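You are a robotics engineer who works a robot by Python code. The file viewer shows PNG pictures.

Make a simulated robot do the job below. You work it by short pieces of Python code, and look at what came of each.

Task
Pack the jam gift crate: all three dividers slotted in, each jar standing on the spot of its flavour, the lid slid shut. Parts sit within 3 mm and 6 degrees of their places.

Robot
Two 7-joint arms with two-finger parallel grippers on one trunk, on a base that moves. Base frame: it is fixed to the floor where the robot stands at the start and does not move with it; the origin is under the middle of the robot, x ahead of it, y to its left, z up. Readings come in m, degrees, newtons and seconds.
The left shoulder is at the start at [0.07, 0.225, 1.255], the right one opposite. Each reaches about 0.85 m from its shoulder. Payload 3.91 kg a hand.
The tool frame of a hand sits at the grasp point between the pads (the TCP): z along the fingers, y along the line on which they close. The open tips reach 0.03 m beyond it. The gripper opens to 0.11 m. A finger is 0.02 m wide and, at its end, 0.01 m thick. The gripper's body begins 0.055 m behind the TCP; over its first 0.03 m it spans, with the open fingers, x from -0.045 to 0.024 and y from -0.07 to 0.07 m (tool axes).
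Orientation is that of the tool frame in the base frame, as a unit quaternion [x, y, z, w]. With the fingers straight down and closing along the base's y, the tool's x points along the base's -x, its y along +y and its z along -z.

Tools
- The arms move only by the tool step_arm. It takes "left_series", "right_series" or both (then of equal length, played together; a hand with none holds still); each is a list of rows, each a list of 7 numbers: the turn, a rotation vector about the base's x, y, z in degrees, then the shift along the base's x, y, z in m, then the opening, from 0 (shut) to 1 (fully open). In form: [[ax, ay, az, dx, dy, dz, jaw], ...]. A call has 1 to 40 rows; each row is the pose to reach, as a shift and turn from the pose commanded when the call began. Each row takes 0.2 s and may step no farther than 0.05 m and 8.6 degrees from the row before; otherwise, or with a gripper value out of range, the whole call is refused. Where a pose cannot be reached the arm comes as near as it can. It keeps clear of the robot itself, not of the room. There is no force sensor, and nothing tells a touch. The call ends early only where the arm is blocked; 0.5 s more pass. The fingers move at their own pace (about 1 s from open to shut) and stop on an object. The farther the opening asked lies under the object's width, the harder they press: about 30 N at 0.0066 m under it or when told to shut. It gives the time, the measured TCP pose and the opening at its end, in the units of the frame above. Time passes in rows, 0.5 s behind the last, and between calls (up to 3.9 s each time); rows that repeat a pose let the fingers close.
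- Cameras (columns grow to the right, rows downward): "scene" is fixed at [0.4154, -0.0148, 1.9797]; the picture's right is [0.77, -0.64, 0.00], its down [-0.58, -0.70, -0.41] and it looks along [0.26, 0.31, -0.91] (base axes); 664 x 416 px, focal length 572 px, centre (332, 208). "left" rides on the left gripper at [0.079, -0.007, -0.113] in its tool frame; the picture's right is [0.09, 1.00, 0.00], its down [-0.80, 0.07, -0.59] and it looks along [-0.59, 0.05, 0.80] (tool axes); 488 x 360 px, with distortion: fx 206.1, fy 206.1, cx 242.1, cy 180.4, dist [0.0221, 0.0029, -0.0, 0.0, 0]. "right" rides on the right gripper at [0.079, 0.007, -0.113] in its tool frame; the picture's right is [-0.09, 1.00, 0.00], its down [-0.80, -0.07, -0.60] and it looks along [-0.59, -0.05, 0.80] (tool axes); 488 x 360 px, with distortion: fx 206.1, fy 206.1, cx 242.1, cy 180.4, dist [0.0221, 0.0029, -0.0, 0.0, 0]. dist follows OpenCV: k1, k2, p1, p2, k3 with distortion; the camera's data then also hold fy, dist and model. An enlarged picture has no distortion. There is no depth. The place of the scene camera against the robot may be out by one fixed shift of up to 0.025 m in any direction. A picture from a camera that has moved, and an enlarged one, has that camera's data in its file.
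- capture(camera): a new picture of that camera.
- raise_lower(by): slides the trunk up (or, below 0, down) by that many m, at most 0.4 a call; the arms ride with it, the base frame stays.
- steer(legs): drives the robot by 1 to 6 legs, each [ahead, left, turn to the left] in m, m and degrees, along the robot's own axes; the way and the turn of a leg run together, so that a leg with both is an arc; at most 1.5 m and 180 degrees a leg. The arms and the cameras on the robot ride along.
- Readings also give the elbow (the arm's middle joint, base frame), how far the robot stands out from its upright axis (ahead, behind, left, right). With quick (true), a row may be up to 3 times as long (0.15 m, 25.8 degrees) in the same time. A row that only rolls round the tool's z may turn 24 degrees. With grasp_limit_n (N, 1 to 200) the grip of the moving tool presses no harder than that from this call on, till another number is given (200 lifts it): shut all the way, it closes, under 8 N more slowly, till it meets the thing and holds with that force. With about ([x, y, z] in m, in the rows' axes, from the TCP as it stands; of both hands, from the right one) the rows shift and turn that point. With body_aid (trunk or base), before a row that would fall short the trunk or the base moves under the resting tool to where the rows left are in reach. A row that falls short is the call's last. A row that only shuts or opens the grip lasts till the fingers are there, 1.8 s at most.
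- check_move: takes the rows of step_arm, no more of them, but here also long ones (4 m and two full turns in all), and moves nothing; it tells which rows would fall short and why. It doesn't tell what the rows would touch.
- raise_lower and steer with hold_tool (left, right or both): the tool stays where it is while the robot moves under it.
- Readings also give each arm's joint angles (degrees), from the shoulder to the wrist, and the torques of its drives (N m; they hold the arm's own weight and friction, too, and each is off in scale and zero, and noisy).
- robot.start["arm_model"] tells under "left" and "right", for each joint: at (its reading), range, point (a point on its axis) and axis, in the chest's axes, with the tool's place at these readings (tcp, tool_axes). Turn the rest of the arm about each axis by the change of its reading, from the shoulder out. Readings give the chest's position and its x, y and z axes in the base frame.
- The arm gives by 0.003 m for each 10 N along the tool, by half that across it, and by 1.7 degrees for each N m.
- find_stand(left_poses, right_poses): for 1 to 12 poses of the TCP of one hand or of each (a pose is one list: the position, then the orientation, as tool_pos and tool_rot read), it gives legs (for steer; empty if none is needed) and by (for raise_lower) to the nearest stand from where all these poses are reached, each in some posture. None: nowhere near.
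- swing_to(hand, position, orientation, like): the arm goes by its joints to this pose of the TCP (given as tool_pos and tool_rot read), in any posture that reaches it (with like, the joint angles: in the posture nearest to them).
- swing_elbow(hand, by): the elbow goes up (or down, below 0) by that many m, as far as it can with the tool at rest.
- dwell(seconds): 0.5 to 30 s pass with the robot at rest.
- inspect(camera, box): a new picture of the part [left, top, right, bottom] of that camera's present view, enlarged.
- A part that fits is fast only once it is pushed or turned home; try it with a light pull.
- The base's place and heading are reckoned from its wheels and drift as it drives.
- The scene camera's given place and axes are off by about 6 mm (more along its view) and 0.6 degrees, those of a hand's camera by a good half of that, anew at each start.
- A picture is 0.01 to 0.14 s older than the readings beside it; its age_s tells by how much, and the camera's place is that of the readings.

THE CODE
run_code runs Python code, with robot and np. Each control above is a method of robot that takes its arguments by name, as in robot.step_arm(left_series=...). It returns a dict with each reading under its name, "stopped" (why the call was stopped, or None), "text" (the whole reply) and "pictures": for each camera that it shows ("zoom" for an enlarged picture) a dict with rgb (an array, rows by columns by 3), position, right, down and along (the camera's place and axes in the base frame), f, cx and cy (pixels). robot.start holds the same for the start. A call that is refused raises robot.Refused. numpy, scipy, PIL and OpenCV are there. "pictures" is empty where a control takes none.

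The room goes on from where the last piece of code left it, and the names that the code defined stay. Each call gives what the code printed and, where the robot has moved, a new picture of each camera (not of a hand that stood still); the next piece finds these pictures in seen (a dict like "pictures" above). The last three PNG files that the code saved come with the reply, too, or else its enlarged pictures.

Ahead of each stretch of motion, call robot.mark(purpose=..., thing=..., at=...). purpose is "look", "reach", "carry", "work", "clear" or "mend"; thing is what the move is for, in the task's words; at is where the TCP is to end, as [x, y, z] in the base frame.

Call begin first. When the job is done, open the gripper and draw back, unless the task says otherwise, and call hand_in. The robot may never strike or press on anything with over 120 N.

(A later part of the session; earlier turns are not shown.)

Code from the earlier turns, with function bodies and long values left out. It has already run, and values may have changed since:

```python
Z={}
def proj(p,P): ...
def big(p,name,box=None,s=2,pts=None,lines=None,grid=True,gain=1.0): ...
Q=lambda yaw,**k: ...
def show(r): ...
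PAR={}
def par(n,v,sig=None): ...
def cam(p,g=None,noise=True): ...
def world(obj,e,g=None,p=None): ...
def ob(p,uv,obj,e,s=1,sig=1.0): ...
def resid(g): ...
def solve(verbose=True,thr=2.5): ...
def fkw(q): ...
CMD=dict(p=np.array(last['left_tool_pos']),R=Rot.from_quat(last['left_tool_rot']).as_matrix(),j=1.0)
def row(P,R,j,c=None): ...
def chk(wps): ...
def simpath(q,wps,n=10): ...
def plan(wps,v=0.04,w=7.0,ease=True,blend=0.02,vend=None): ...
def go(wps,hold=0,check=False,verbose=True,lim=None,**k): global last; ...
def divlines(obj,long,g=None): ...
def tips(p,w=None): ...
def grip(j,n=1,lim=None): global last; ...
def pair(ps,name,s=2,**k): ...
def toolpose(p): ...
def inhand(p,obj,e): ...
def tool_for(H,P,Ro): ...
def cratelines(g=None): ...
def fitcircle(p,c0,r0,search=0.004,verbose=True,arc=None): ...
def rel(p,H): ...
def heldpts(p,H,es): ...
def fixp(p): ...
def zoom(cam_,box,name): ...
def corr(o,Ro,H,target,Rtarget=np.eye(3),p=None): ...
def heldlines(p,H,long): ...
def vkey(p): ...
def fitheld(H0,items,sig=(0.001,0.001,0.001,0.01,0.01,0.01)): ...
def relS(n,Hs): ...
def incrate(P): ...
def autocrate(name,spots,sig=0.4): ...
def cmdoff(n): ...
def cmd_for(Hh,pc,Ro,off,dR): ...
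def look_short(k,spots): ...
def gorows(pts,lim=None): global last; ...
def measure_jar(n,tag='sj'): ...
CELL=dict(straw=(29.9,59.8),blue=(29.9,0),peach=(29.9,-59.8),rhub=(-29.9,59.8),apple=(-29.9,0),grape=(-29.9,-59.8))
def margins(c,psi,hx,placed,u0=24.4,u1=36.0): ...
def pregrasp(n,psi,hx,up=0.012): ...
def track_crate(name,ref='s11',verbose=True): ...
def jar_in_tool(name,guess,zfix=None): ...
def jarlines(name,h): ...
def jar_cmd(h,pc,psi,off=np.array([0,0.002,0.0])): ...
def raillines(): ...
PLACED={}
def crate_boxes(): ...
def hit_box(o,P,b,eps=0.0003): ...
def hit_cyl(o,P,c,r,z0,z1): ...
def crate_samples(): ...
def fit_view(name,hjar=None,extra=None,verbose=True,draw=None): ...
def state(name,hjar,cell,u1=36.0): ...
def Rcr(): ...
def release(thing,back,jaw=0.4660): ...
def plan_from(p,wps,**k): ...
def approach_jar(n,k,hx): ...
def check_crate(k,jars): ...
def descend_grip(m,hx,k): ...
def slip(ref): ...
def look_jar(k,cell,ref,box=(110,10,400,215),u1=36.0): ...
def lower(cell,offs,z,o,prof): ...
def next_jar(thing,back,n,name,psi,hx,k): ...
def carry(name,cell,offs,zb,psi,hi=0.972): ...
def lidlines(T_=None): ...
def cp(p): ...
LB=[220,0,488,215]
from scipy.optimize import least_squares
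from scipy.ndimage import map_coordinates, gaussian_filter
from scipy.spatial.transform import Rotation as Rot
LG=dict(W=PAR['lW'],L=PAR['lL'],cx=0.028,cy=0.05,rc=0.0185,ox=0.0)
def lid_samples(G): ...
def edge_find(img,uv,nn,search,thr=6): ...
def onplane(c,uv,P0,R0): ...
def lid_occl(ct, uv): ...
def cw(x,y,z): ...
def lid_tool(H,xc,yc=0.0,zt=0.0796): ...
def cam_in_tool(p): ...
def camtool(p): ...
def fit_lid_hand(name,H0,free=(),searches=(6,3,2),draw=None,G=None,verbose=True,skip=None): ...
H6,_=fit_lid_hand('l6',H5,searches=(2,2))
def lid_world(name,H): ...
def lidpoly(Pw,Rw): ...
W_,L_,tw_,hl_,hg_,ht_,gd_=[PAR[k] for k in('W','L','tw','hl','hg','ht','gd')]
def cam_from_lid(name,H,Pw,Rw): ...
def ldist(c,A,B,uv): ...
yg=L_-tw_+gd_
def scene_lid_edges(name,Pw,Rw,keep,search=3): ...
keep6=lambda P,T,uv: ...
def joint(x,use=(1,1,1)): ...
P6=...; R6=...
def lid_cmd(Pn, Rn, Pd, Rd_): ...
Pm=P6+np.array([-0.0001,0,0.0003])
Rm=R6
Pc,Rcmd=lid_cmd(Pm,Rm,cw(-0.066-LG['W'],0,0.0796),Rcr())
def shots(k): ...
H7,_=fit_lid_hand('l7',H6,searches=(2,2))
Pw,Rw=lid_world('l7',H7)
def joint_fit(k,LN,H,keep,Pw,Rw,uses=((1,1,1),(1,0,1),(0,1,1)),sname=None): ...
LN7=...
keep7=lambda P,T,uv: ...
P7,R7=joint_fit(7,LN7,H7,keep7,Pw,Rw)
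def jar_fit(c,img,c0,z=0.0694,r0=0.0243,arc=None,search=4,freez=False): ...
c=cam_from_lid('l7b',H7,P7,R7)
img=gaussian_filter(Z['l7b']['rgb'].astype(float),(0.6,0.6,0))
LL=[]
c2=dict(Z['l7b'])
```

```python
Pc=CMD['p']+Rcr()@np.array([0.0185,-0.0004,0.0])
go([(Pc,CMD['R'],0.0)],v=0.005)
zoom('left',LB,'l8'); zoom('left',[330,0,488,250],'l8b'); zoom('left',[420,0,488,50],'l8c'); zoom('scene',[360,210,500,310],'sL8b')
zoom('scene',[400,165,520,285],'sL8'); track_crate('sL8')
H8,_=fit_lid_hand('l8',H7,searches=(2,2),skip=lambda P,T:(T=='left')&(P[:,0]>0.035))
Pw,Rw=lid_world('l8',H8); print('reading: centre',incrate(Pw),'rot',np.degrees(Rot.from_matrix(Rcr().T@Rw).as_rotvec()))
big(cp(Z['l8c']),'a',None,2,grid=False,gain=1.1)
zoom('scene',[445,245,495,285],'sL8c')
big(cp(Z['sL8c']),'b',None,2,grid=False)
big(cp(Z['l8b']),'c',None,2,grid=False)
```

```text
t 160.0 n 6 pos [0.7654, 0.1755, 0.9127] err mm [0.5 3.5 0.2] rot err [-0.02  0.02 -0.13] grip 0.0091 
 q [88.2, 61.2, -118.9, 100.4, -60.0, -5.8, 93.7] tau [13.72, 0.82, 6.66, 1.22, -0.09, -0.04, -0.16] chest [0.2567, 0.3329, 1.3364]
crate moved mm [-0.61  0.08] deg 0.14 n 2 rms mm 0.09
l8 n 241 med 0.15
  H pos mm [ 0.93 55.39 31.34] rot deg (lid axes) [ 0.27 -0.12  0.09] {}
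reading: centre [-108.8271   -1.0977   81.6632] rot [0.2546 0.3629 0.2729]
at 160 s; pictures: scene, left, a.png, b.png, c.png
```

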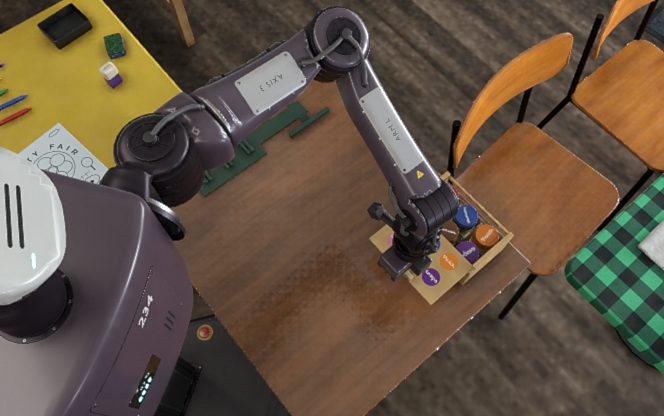

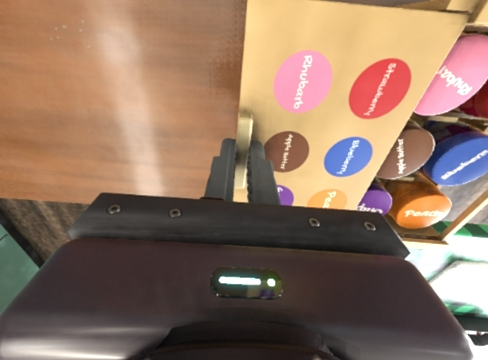

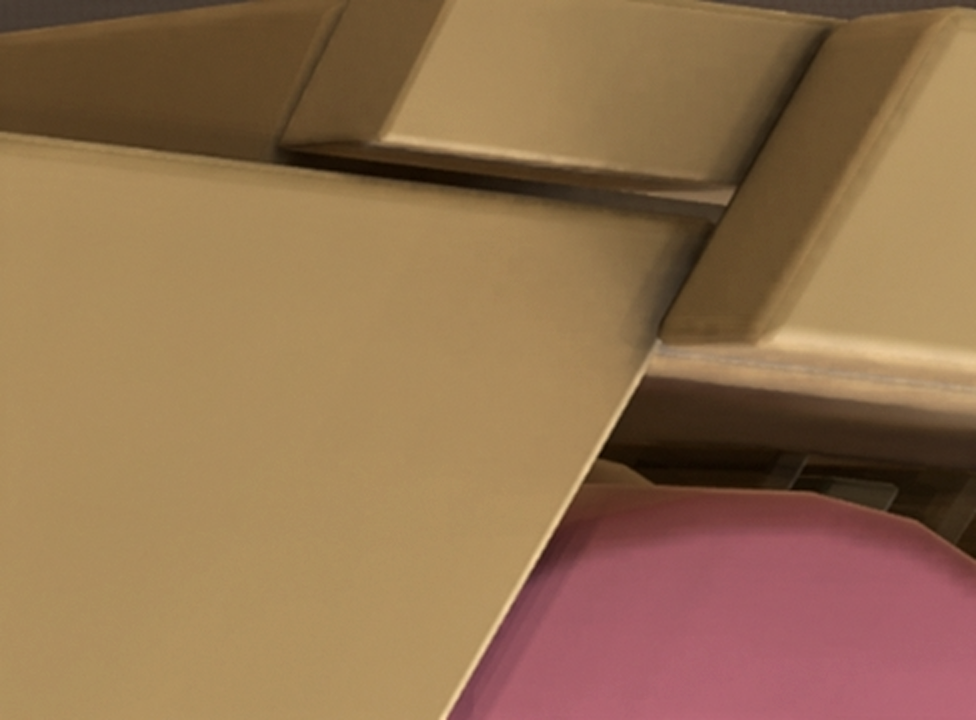

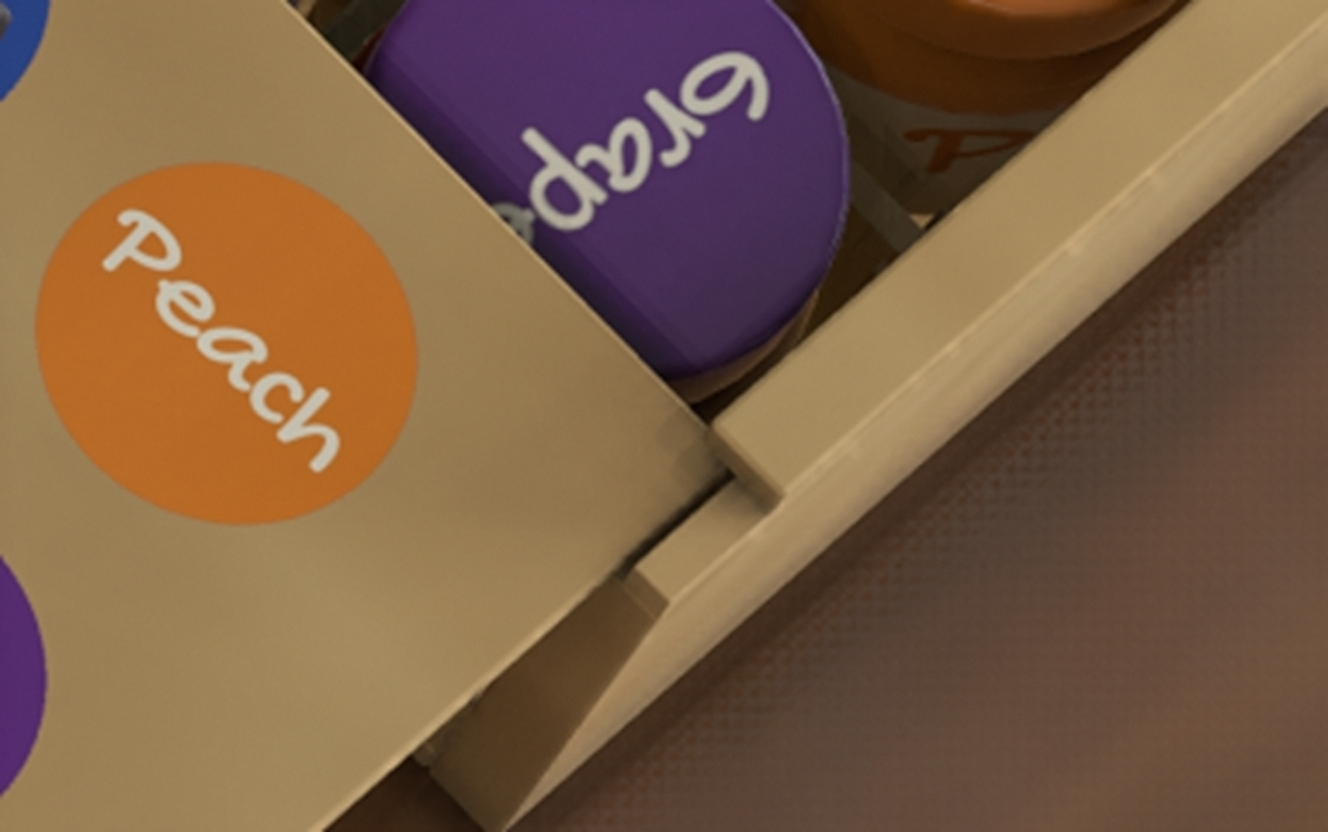

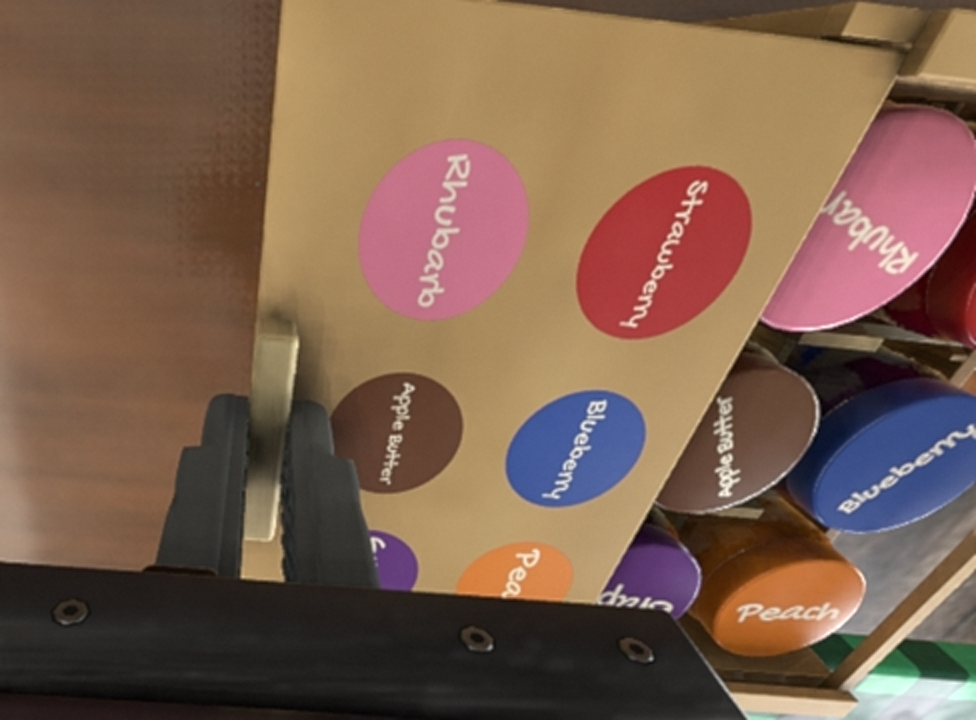

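```python
Pc=CMD['p']+Rcr()@np.array([0.045,0.0,0.0])
go([(Pc,CMD['R'],0.0)],v=0.008)
zoom('left',LB,'l9'); zoom('left',[330,0,488,250],'l9b'); zoom('left',[370,0,450,50],'l9c')
zoom('scene',[400,165,520,285],'sL9'); track_crate('sL9')
H9,_=fit_lid_hand('l9',H8,searches=(2,2),skip=lambda P,T:((T=='left')&(P[:,0]>-0.01))|((T=='lead')&(P[:,1]>0.08)))
Pw,Rw=lid_world('l9',H9); print('reading: centre',incrate(Pw),'rot',np.degrees(Rot.from_matrix(Rcr().T@Rw).as_rotvec()))
big(cp(Z['l9c']),'a',None,2,grid=False,gain=1.1)
big(cp(Z['sL9']),'b',None,2,grid=False,lines=cratelines()[:2])
big(cp(Z['l9b']),'c',None,2,grid=False)
```

```text
t 161.9 n 8 pos [0.8097, 0.1767, 0.9127] err mm [-0.2  4.   0.2] rot err [-0.02  0.19 -0.13] grip 0.0091 
 q [88.3, 61.1, -118.4, 92.5, -60.0, -1.7, 86.9] tau [13.72, -0.2, 7.03, 0.39, -0.11, -0.09, -0.14] chest [0.2569, 0.3329, 1.3364]
crate moved mm [-0.41  0.37] deg -0.0 n 1 rms mm 0.0
l9 n 225 med 0.05
  H pos mm [ 0.94 55.39 31.41] rot deg (lid axes) [ 0.29 -0.14  0.1 ] {}
reading: centre [-64.1647  -1.1619  79.4622] rot [0.2268 0.4305 0.3446]
at 162 s; pictures: scene, left, a.png, b.png, c.png
```

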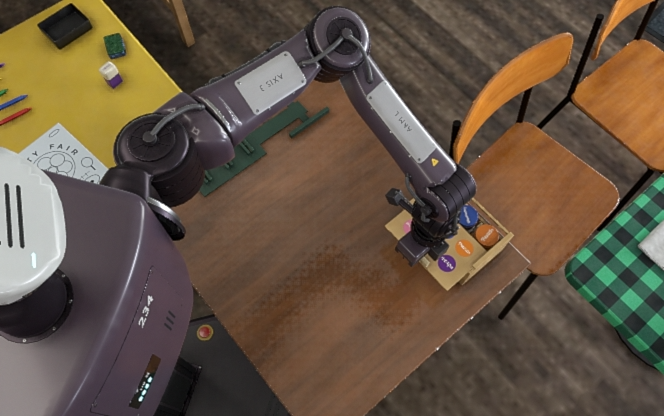

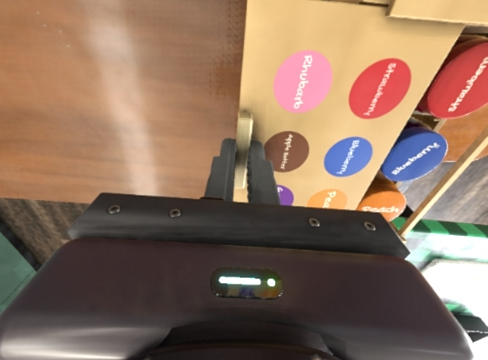

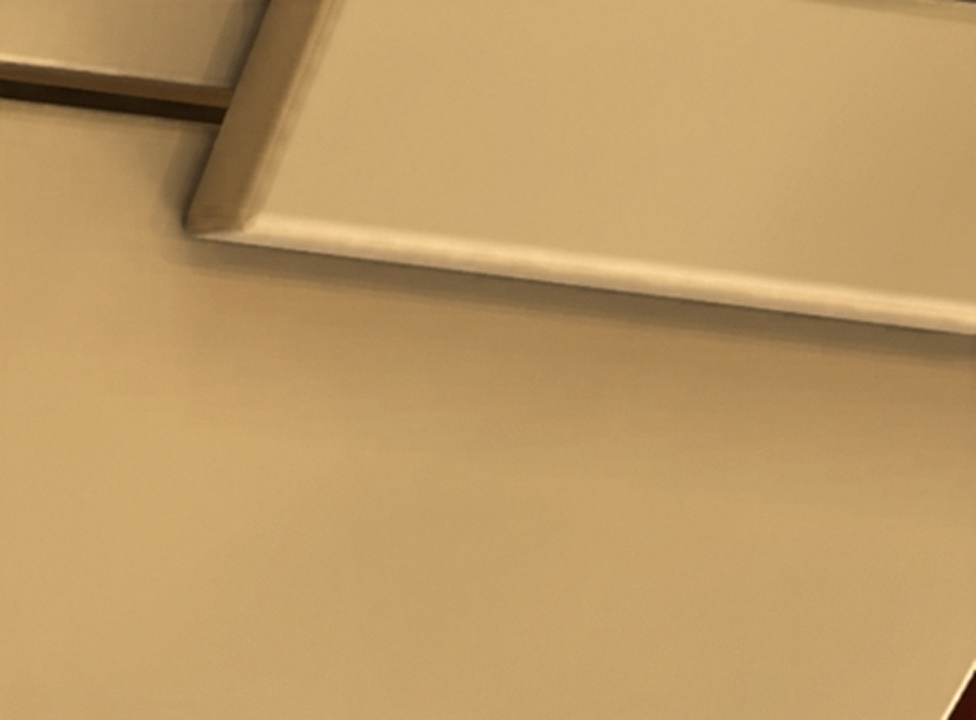

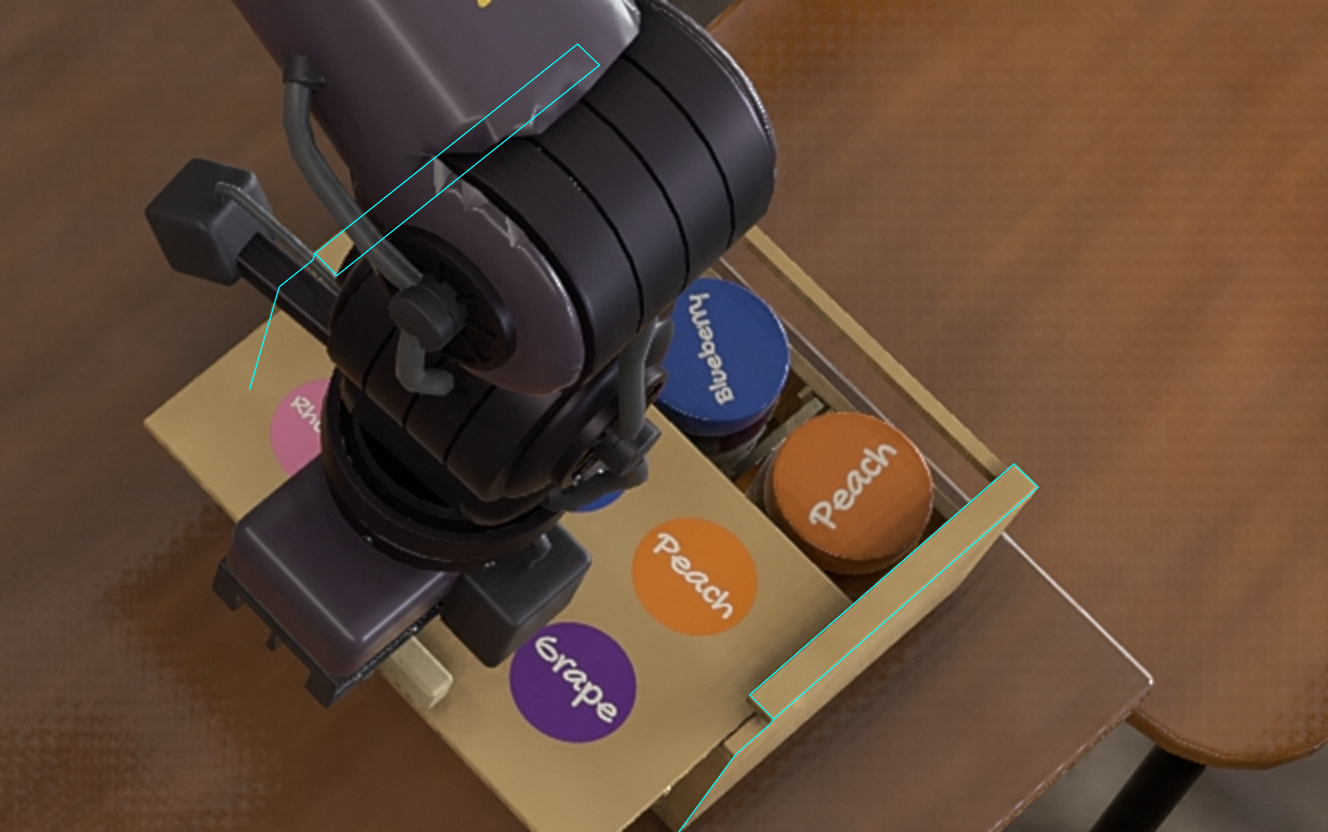

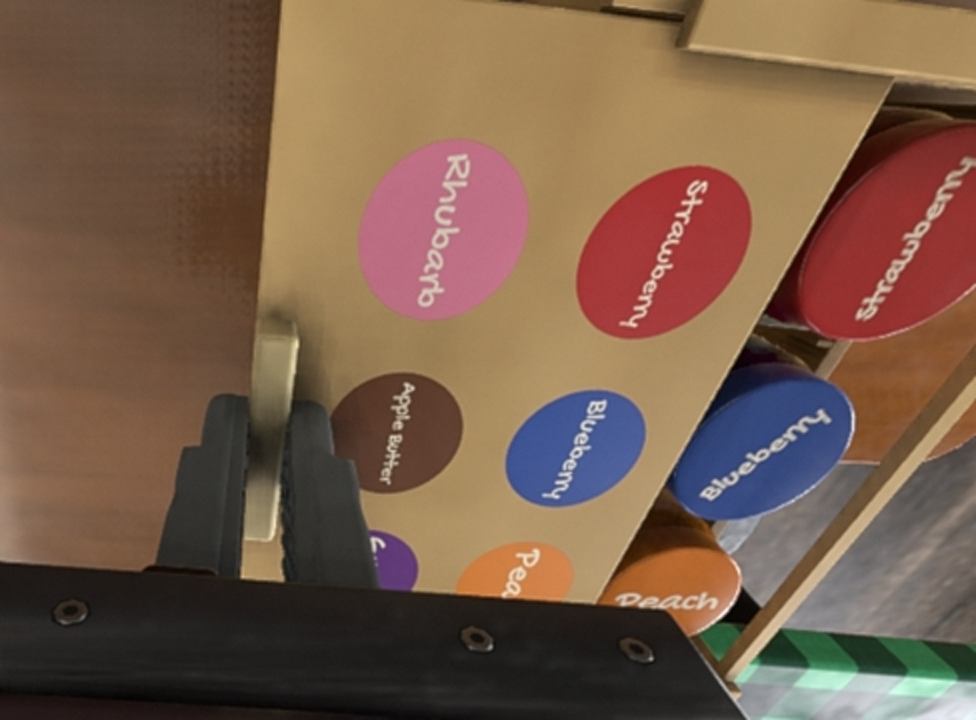

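```python
PAR.update(cX=0.92932,cY=0.17881,cA=0.01609)
Pc=CMD['p']+Rcr()@np.array([0.058,-0.0002,0.0])
go([(Pc,CMD['R'],0.0)],v=0.010)
zoom('left',LB,'l10'); zoom('left',[370,60,470,160],'l10c')
zoom('scene',[400,165,520,285],'sL10')
H10,_=fit_lid_hand('l10',H9,searches=(2,2),skip=lambda P,T:((T=='left'))|((T=='lead')))
Pw,Rw=lid_world('l10',H10); print('reading: centre',incrate(Pw),'rot',np.degrees(Rot.from_matrix(Rcr().T@Rw).as_rotvec()))
big(cp(Z['l10']),'a',None,2,grid=False,gain=1.0)
big(cp(Z['sL10']),'b',None,2,grid=False,lines=cratelines()[:2]+raillines())
big(cp(Z['l10c']),'c',None,2,grid=False)
```

```text
t 164.0 n 8 pos [0.8691, 0.176, 0.9118] err mm [ 1.2  2.6 -0.7] rot err [-0.02  0.19 -0.13] grip 0.0091 
 q [87.6, 58.7, -118.2, 79.8, -59.9, 4.2, 78.3] tau [15.2, 0.86, 6.86, -0.6, 0.29, -0.07, -0.16] chest [0.257, 0.3332, 1.3364]
l10 n 180 med 0.09
  H pos mm [ 0.95 55.37 31.36] rot deg (lid axes) [0.28 0.02 0.09] {}
reading: centre [-6.9248 -0.796  79.4279] rot [0.2866 0.4944 0.2309]
at 164 s; pictures: scene, left, a.png, b.png, c.png
```

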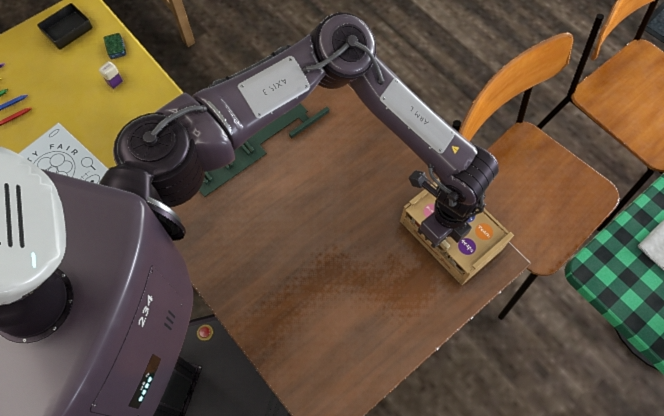

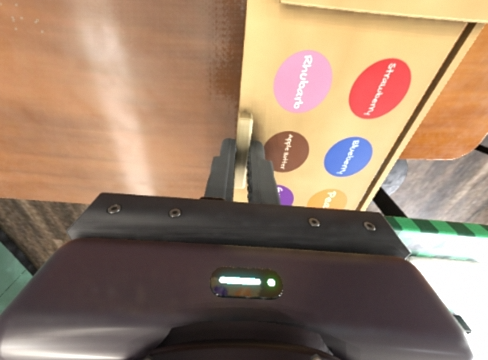

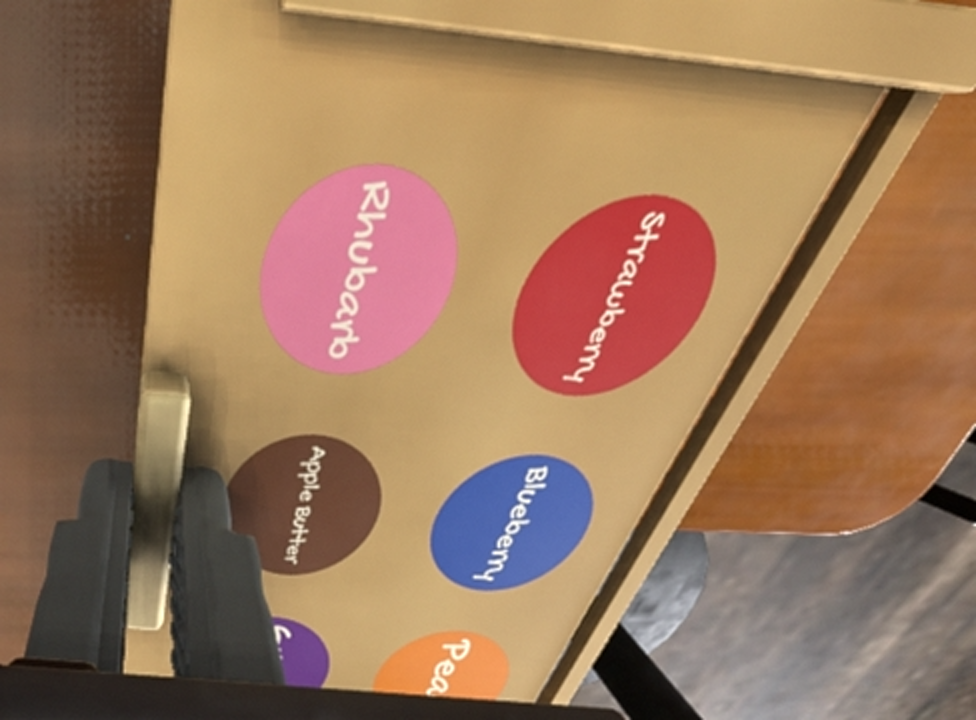

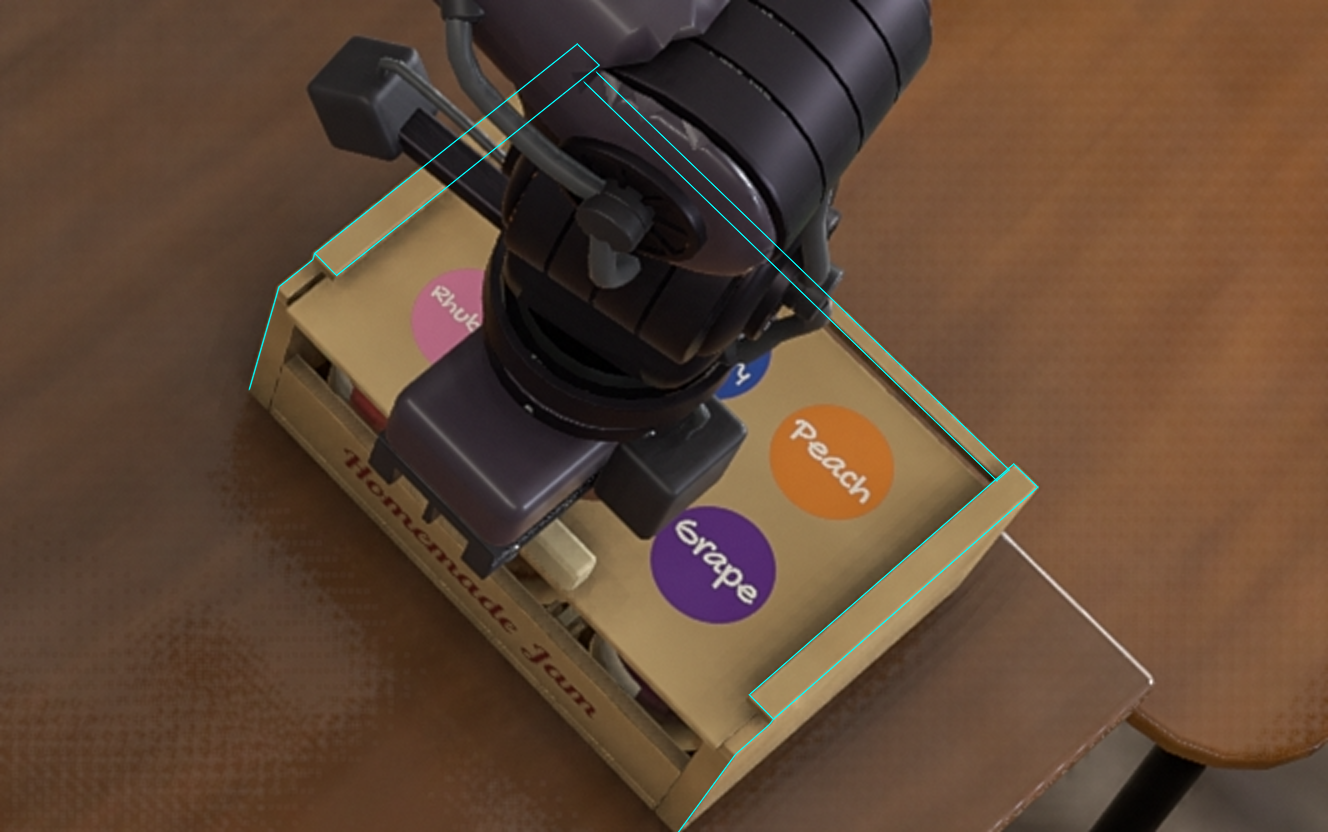

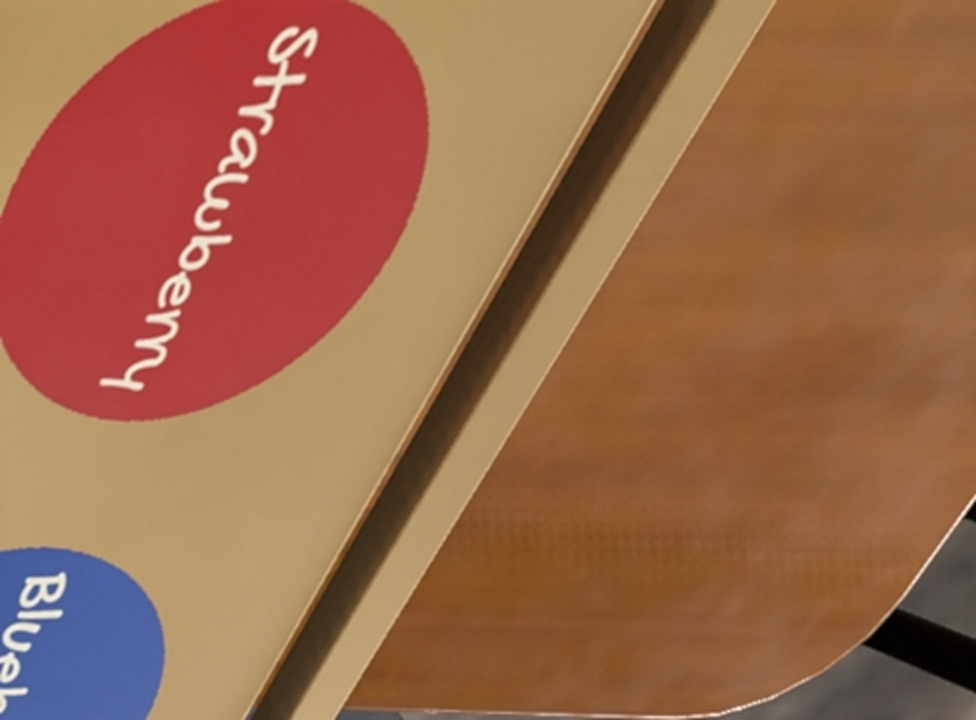

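```python
Pc=CMD['p']+Rcr()@np.array([0.0052,0.0,0.0])
go([(Pc,CMD['R'],0.0)],v=0.003)
zoom('left',LB,'l11'); zoom('left',[370,60,470,160],'l11c')
zoom('scene',[400,165,520,285],'sL11')
H11,_=fit_lid_hand('l11',H10,searches=(2,2),skip=lambda P,T:((T=='left'))|((T=='lead')))
Pw,Rw=lid_world('l11',H11); print('reading: centre',incrate(Pw),'rot',np.degrees(Rot.from_matrix(Rcr().T@Rw).as_rotvec()))
big(cp(Z['l11']),'a',None,2,grid=False,gain=1.0)
big(cp(Z['sL11']),'b',None,2,grid=False,lines=cratelines()[:2])
big(cp(Z['l11c']),'c',None,2,grid=False)
```

```text
t 165.1 n 4 pos [0.8717, 0.1752, 0.913] err mm [-1.4  1.7  0.5] rot err [-0.11  0.27 -0.3 ] grip 0.0091 
 q [87.5, 58.5, -118.1, 78.7, -60.0, 4.9, 77.4] tau [15.73, 0.53, 6.87, -1.84, 0.23, -0.52, 0.02] chest [0.2564, 0.3331, 1.3364]
l11 n 172 med 0.17
  H pos mm [ 0.96 55.28 31.21] rot deg (lid axes) [0.37 0.04 0.12] {}
reading: centre [-1.5167 -2.0507 79.5952] rot [0.339  0.7358 0.0969]
at 165 s; pictures: scene, left, a.png, b.png, c.png
```

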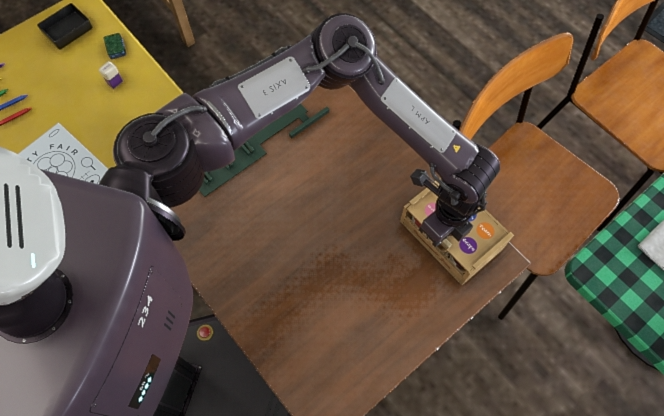

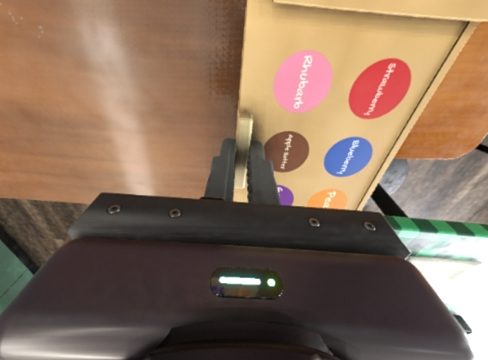

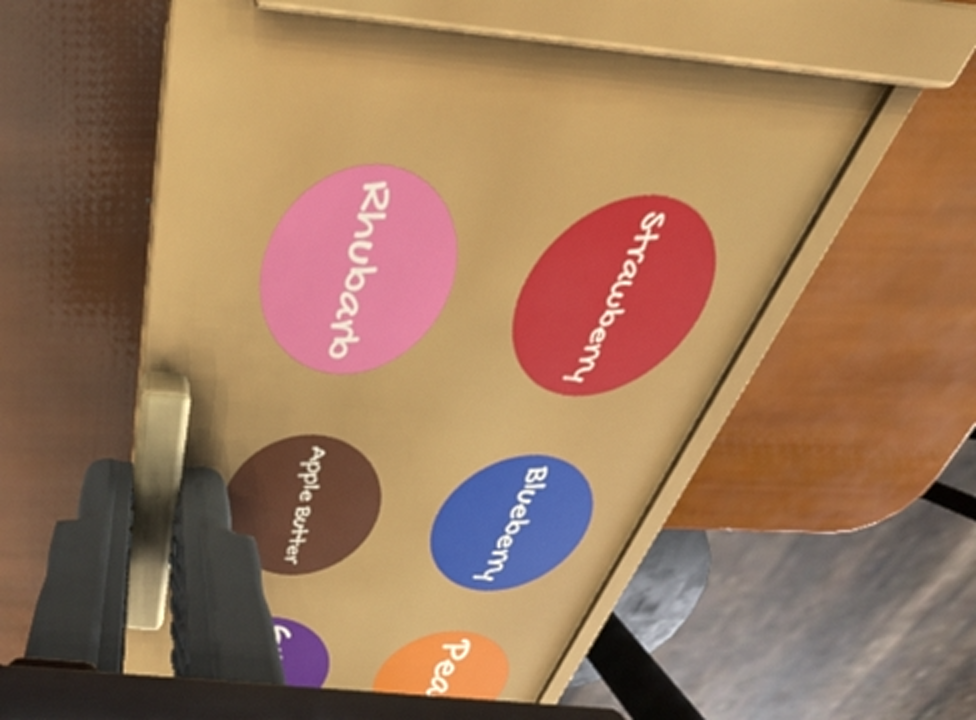

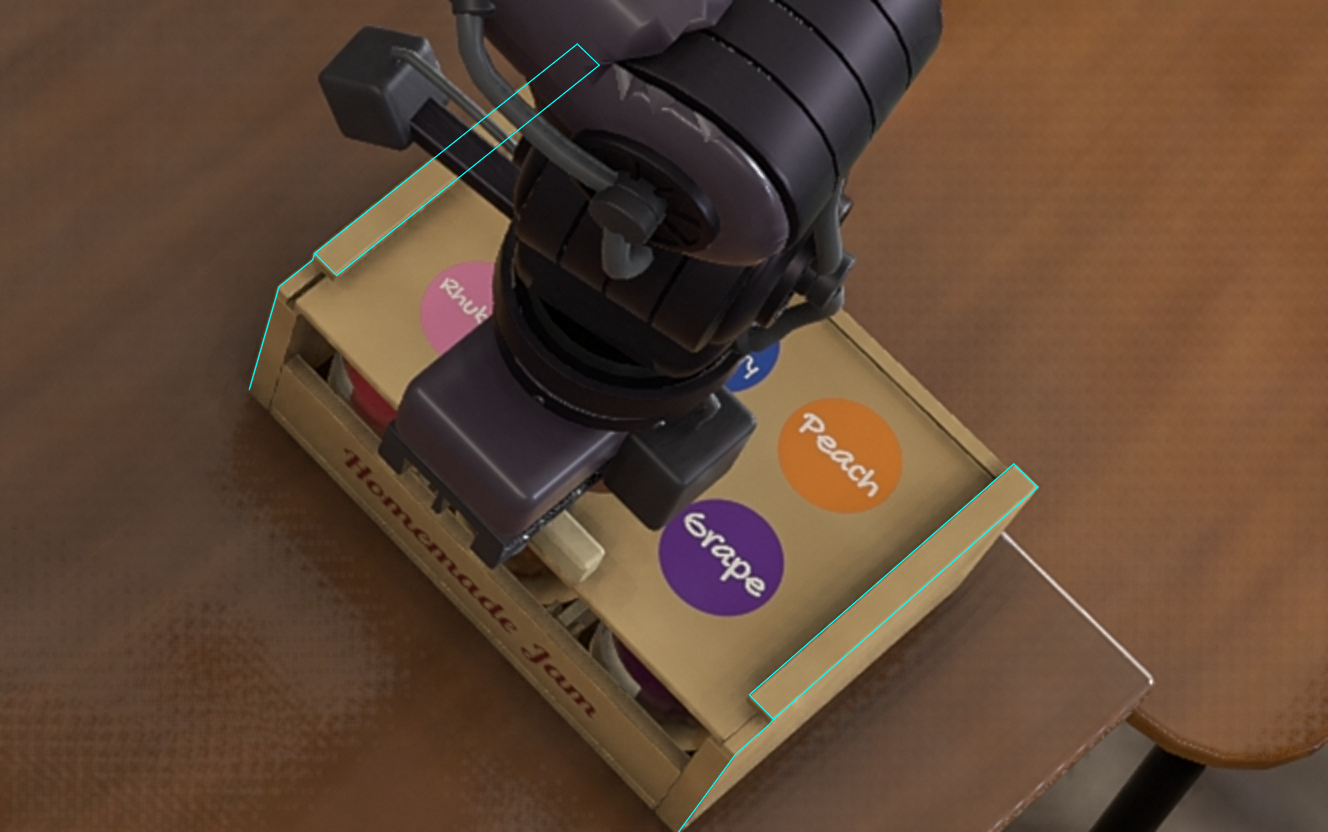

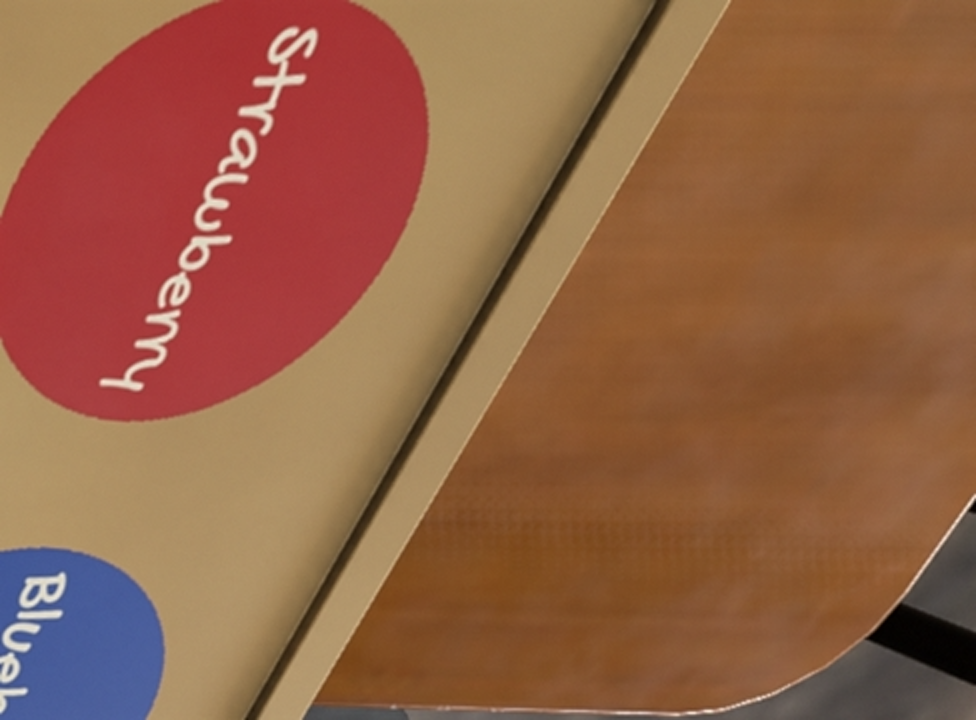

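```python
p1=CMD['p'].copy(); R1=CMD['R'].copy()
Pend=np.array([0.73,0.35,1.02])
robot.mark(purpose='clear',thing='lid',at=[float(x) for x in Pend])
grip(0.27)
go([(p1+[0,0,0.05],R1,0.35),(Pend,R1,1.0)],v=0.03)
zoom('scene',[400,165,520,285],'sF'); track_crate('sF')
big(cp(Z['sF']),'a',None,2,grid=False)
zoom('scene',[420,165,480,225],'sF1'); big(cp(Z['sF1']),'b',None,2,grid=False)
zoom('scene',[450,215,520,285],'sF2'); big(cp(Z['sF2']),'c',None,2,grid=False)
```

```text
t 166.0 grip 0.0299 [0.8749, 0.1772, 0.913] None [15.51, 0.9, 6.55, -0.44, -0.1, -0.08, -0.05]
t 168.8 n 12 pos [0.7314, 0.3516, 1.021] err mm [1.4 1.6 1. ] rot err [-0.02  0.02  0.19] grip 0.11 
 q [95.2, 106.7, -106.3, 132.6, -82.7, -8.5, 81.8] tau [3.96, -1.44, 5.93, 0.96, -0.15, 0.05, -0.07] chest [0.2571, 0.3348, 1.3366]
crate moved mm [-0.62  0.16] deg 0.13 n 3 rms mm 0.1
at 169 s; pictures: scene, left, a.png, b.png, c.png
```

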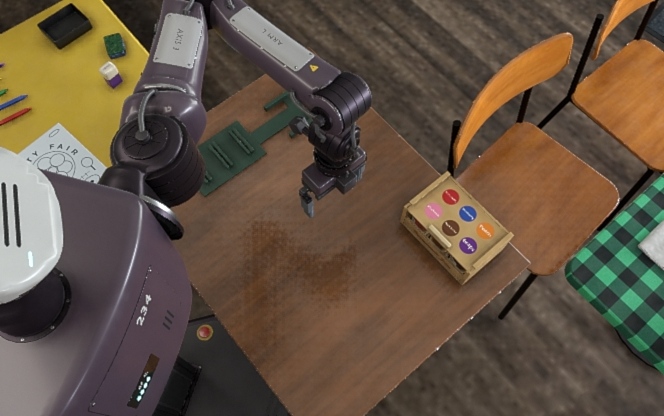

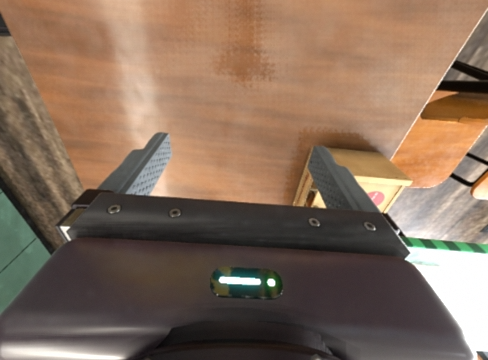

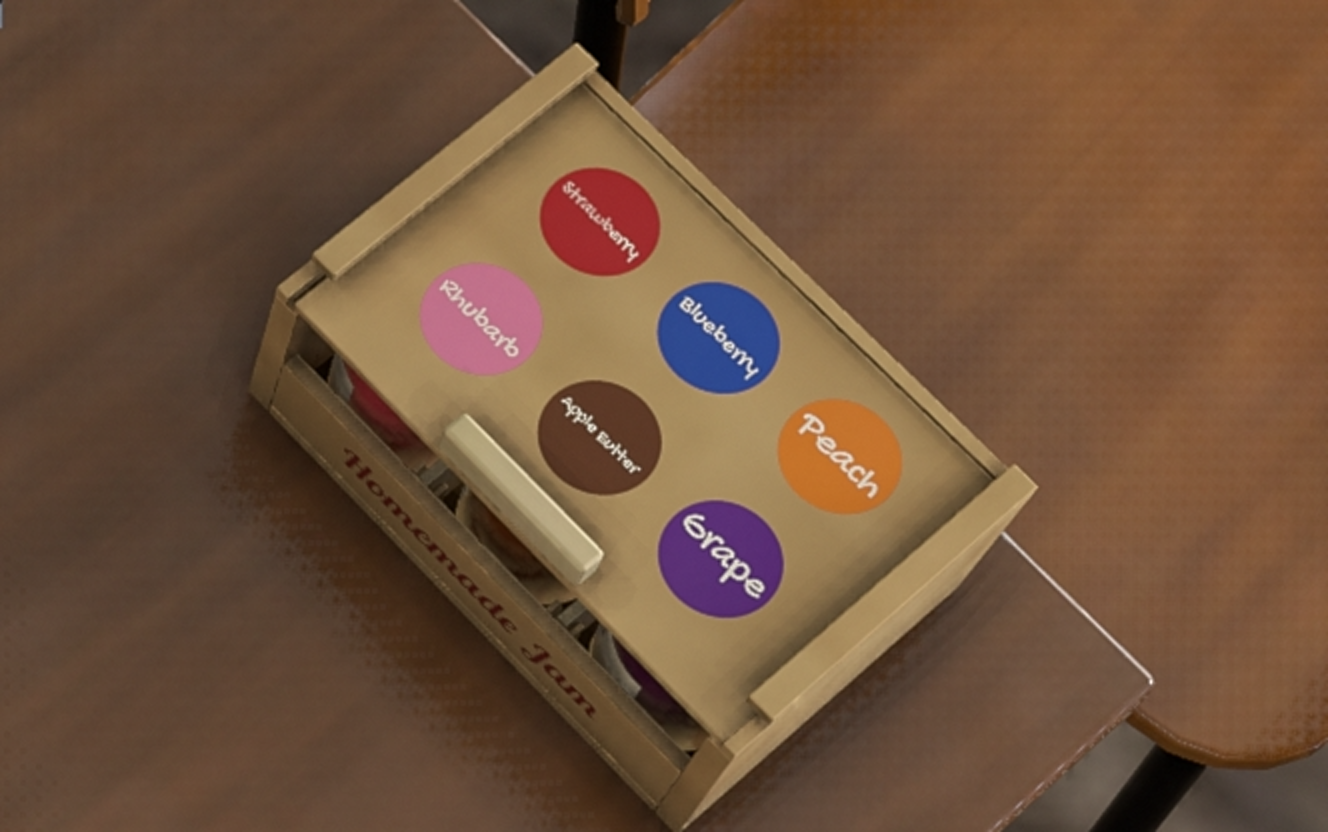

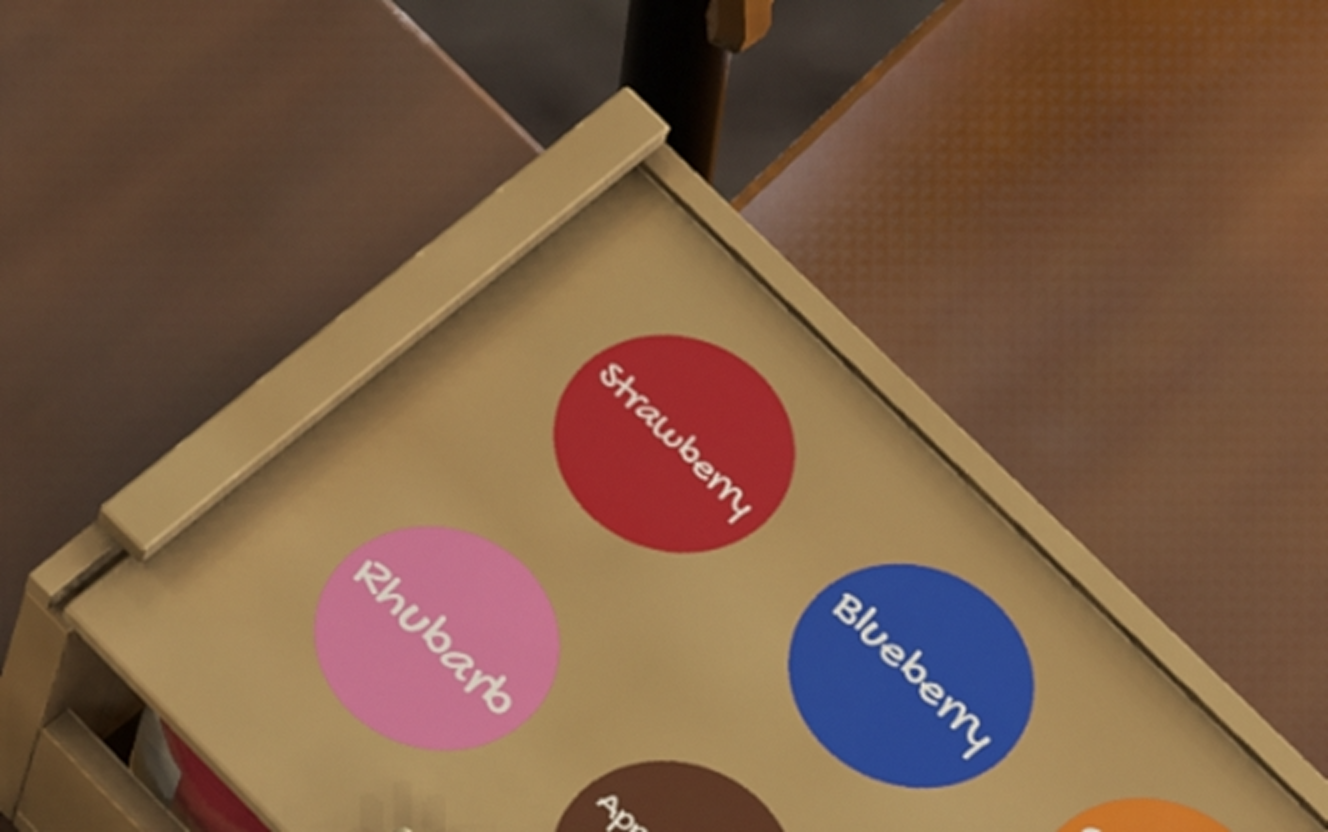

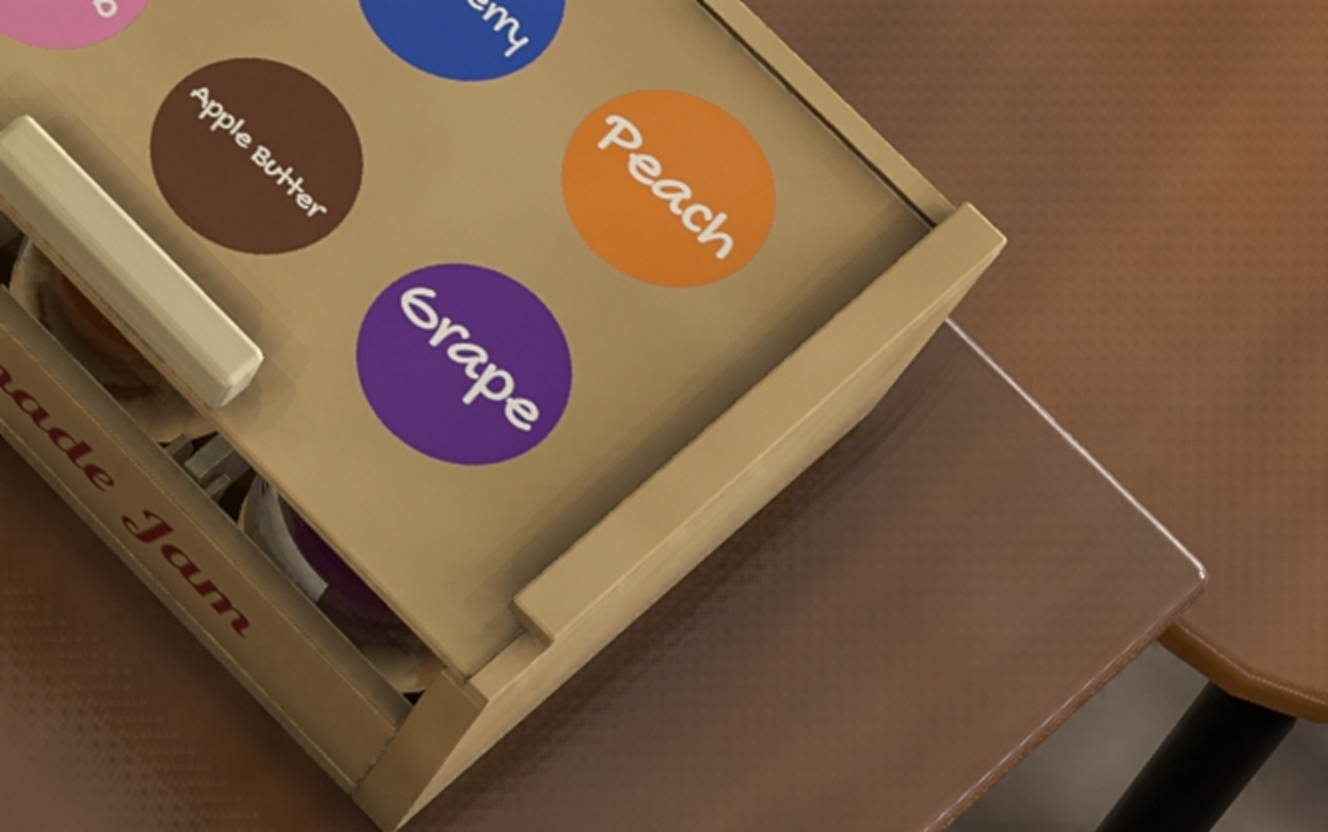

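```python
P0=cw(-0.0026,0,0.0782);R0=Rcr()
cS,PS,eS,nS,TS=scene_lid_edges('sF',P0,R0,lambda P,T,uv:np.char.startswith(T,'c'),search=3)
f=lambda x:((proj(cS,PS@(Rot.from_euler('z',x[2]).as_matrix()@R0).T+P0+R0@[x[0],x[1],0])-eS)*nS).sum(1)
r=least_squares(f,np.zeros(3),loss='soft_l1',f_scale=0.3,x_scale=0.001)
print('lid offset from shut place mm',np.round(r.x[:2]*1000,2),'deg',round(np.degrees(r.x[2]),2),'med px',round(np.median(abs(r.fun)),2),len(PS))
```

```text
lid offset from shut place mm [ 0.82 -0.19] deg 0.07 med px 0.14 214
at 169 s; pictures: none, as the robot has not moved
```

Request:
hand_in()

```text
Handed in.
```

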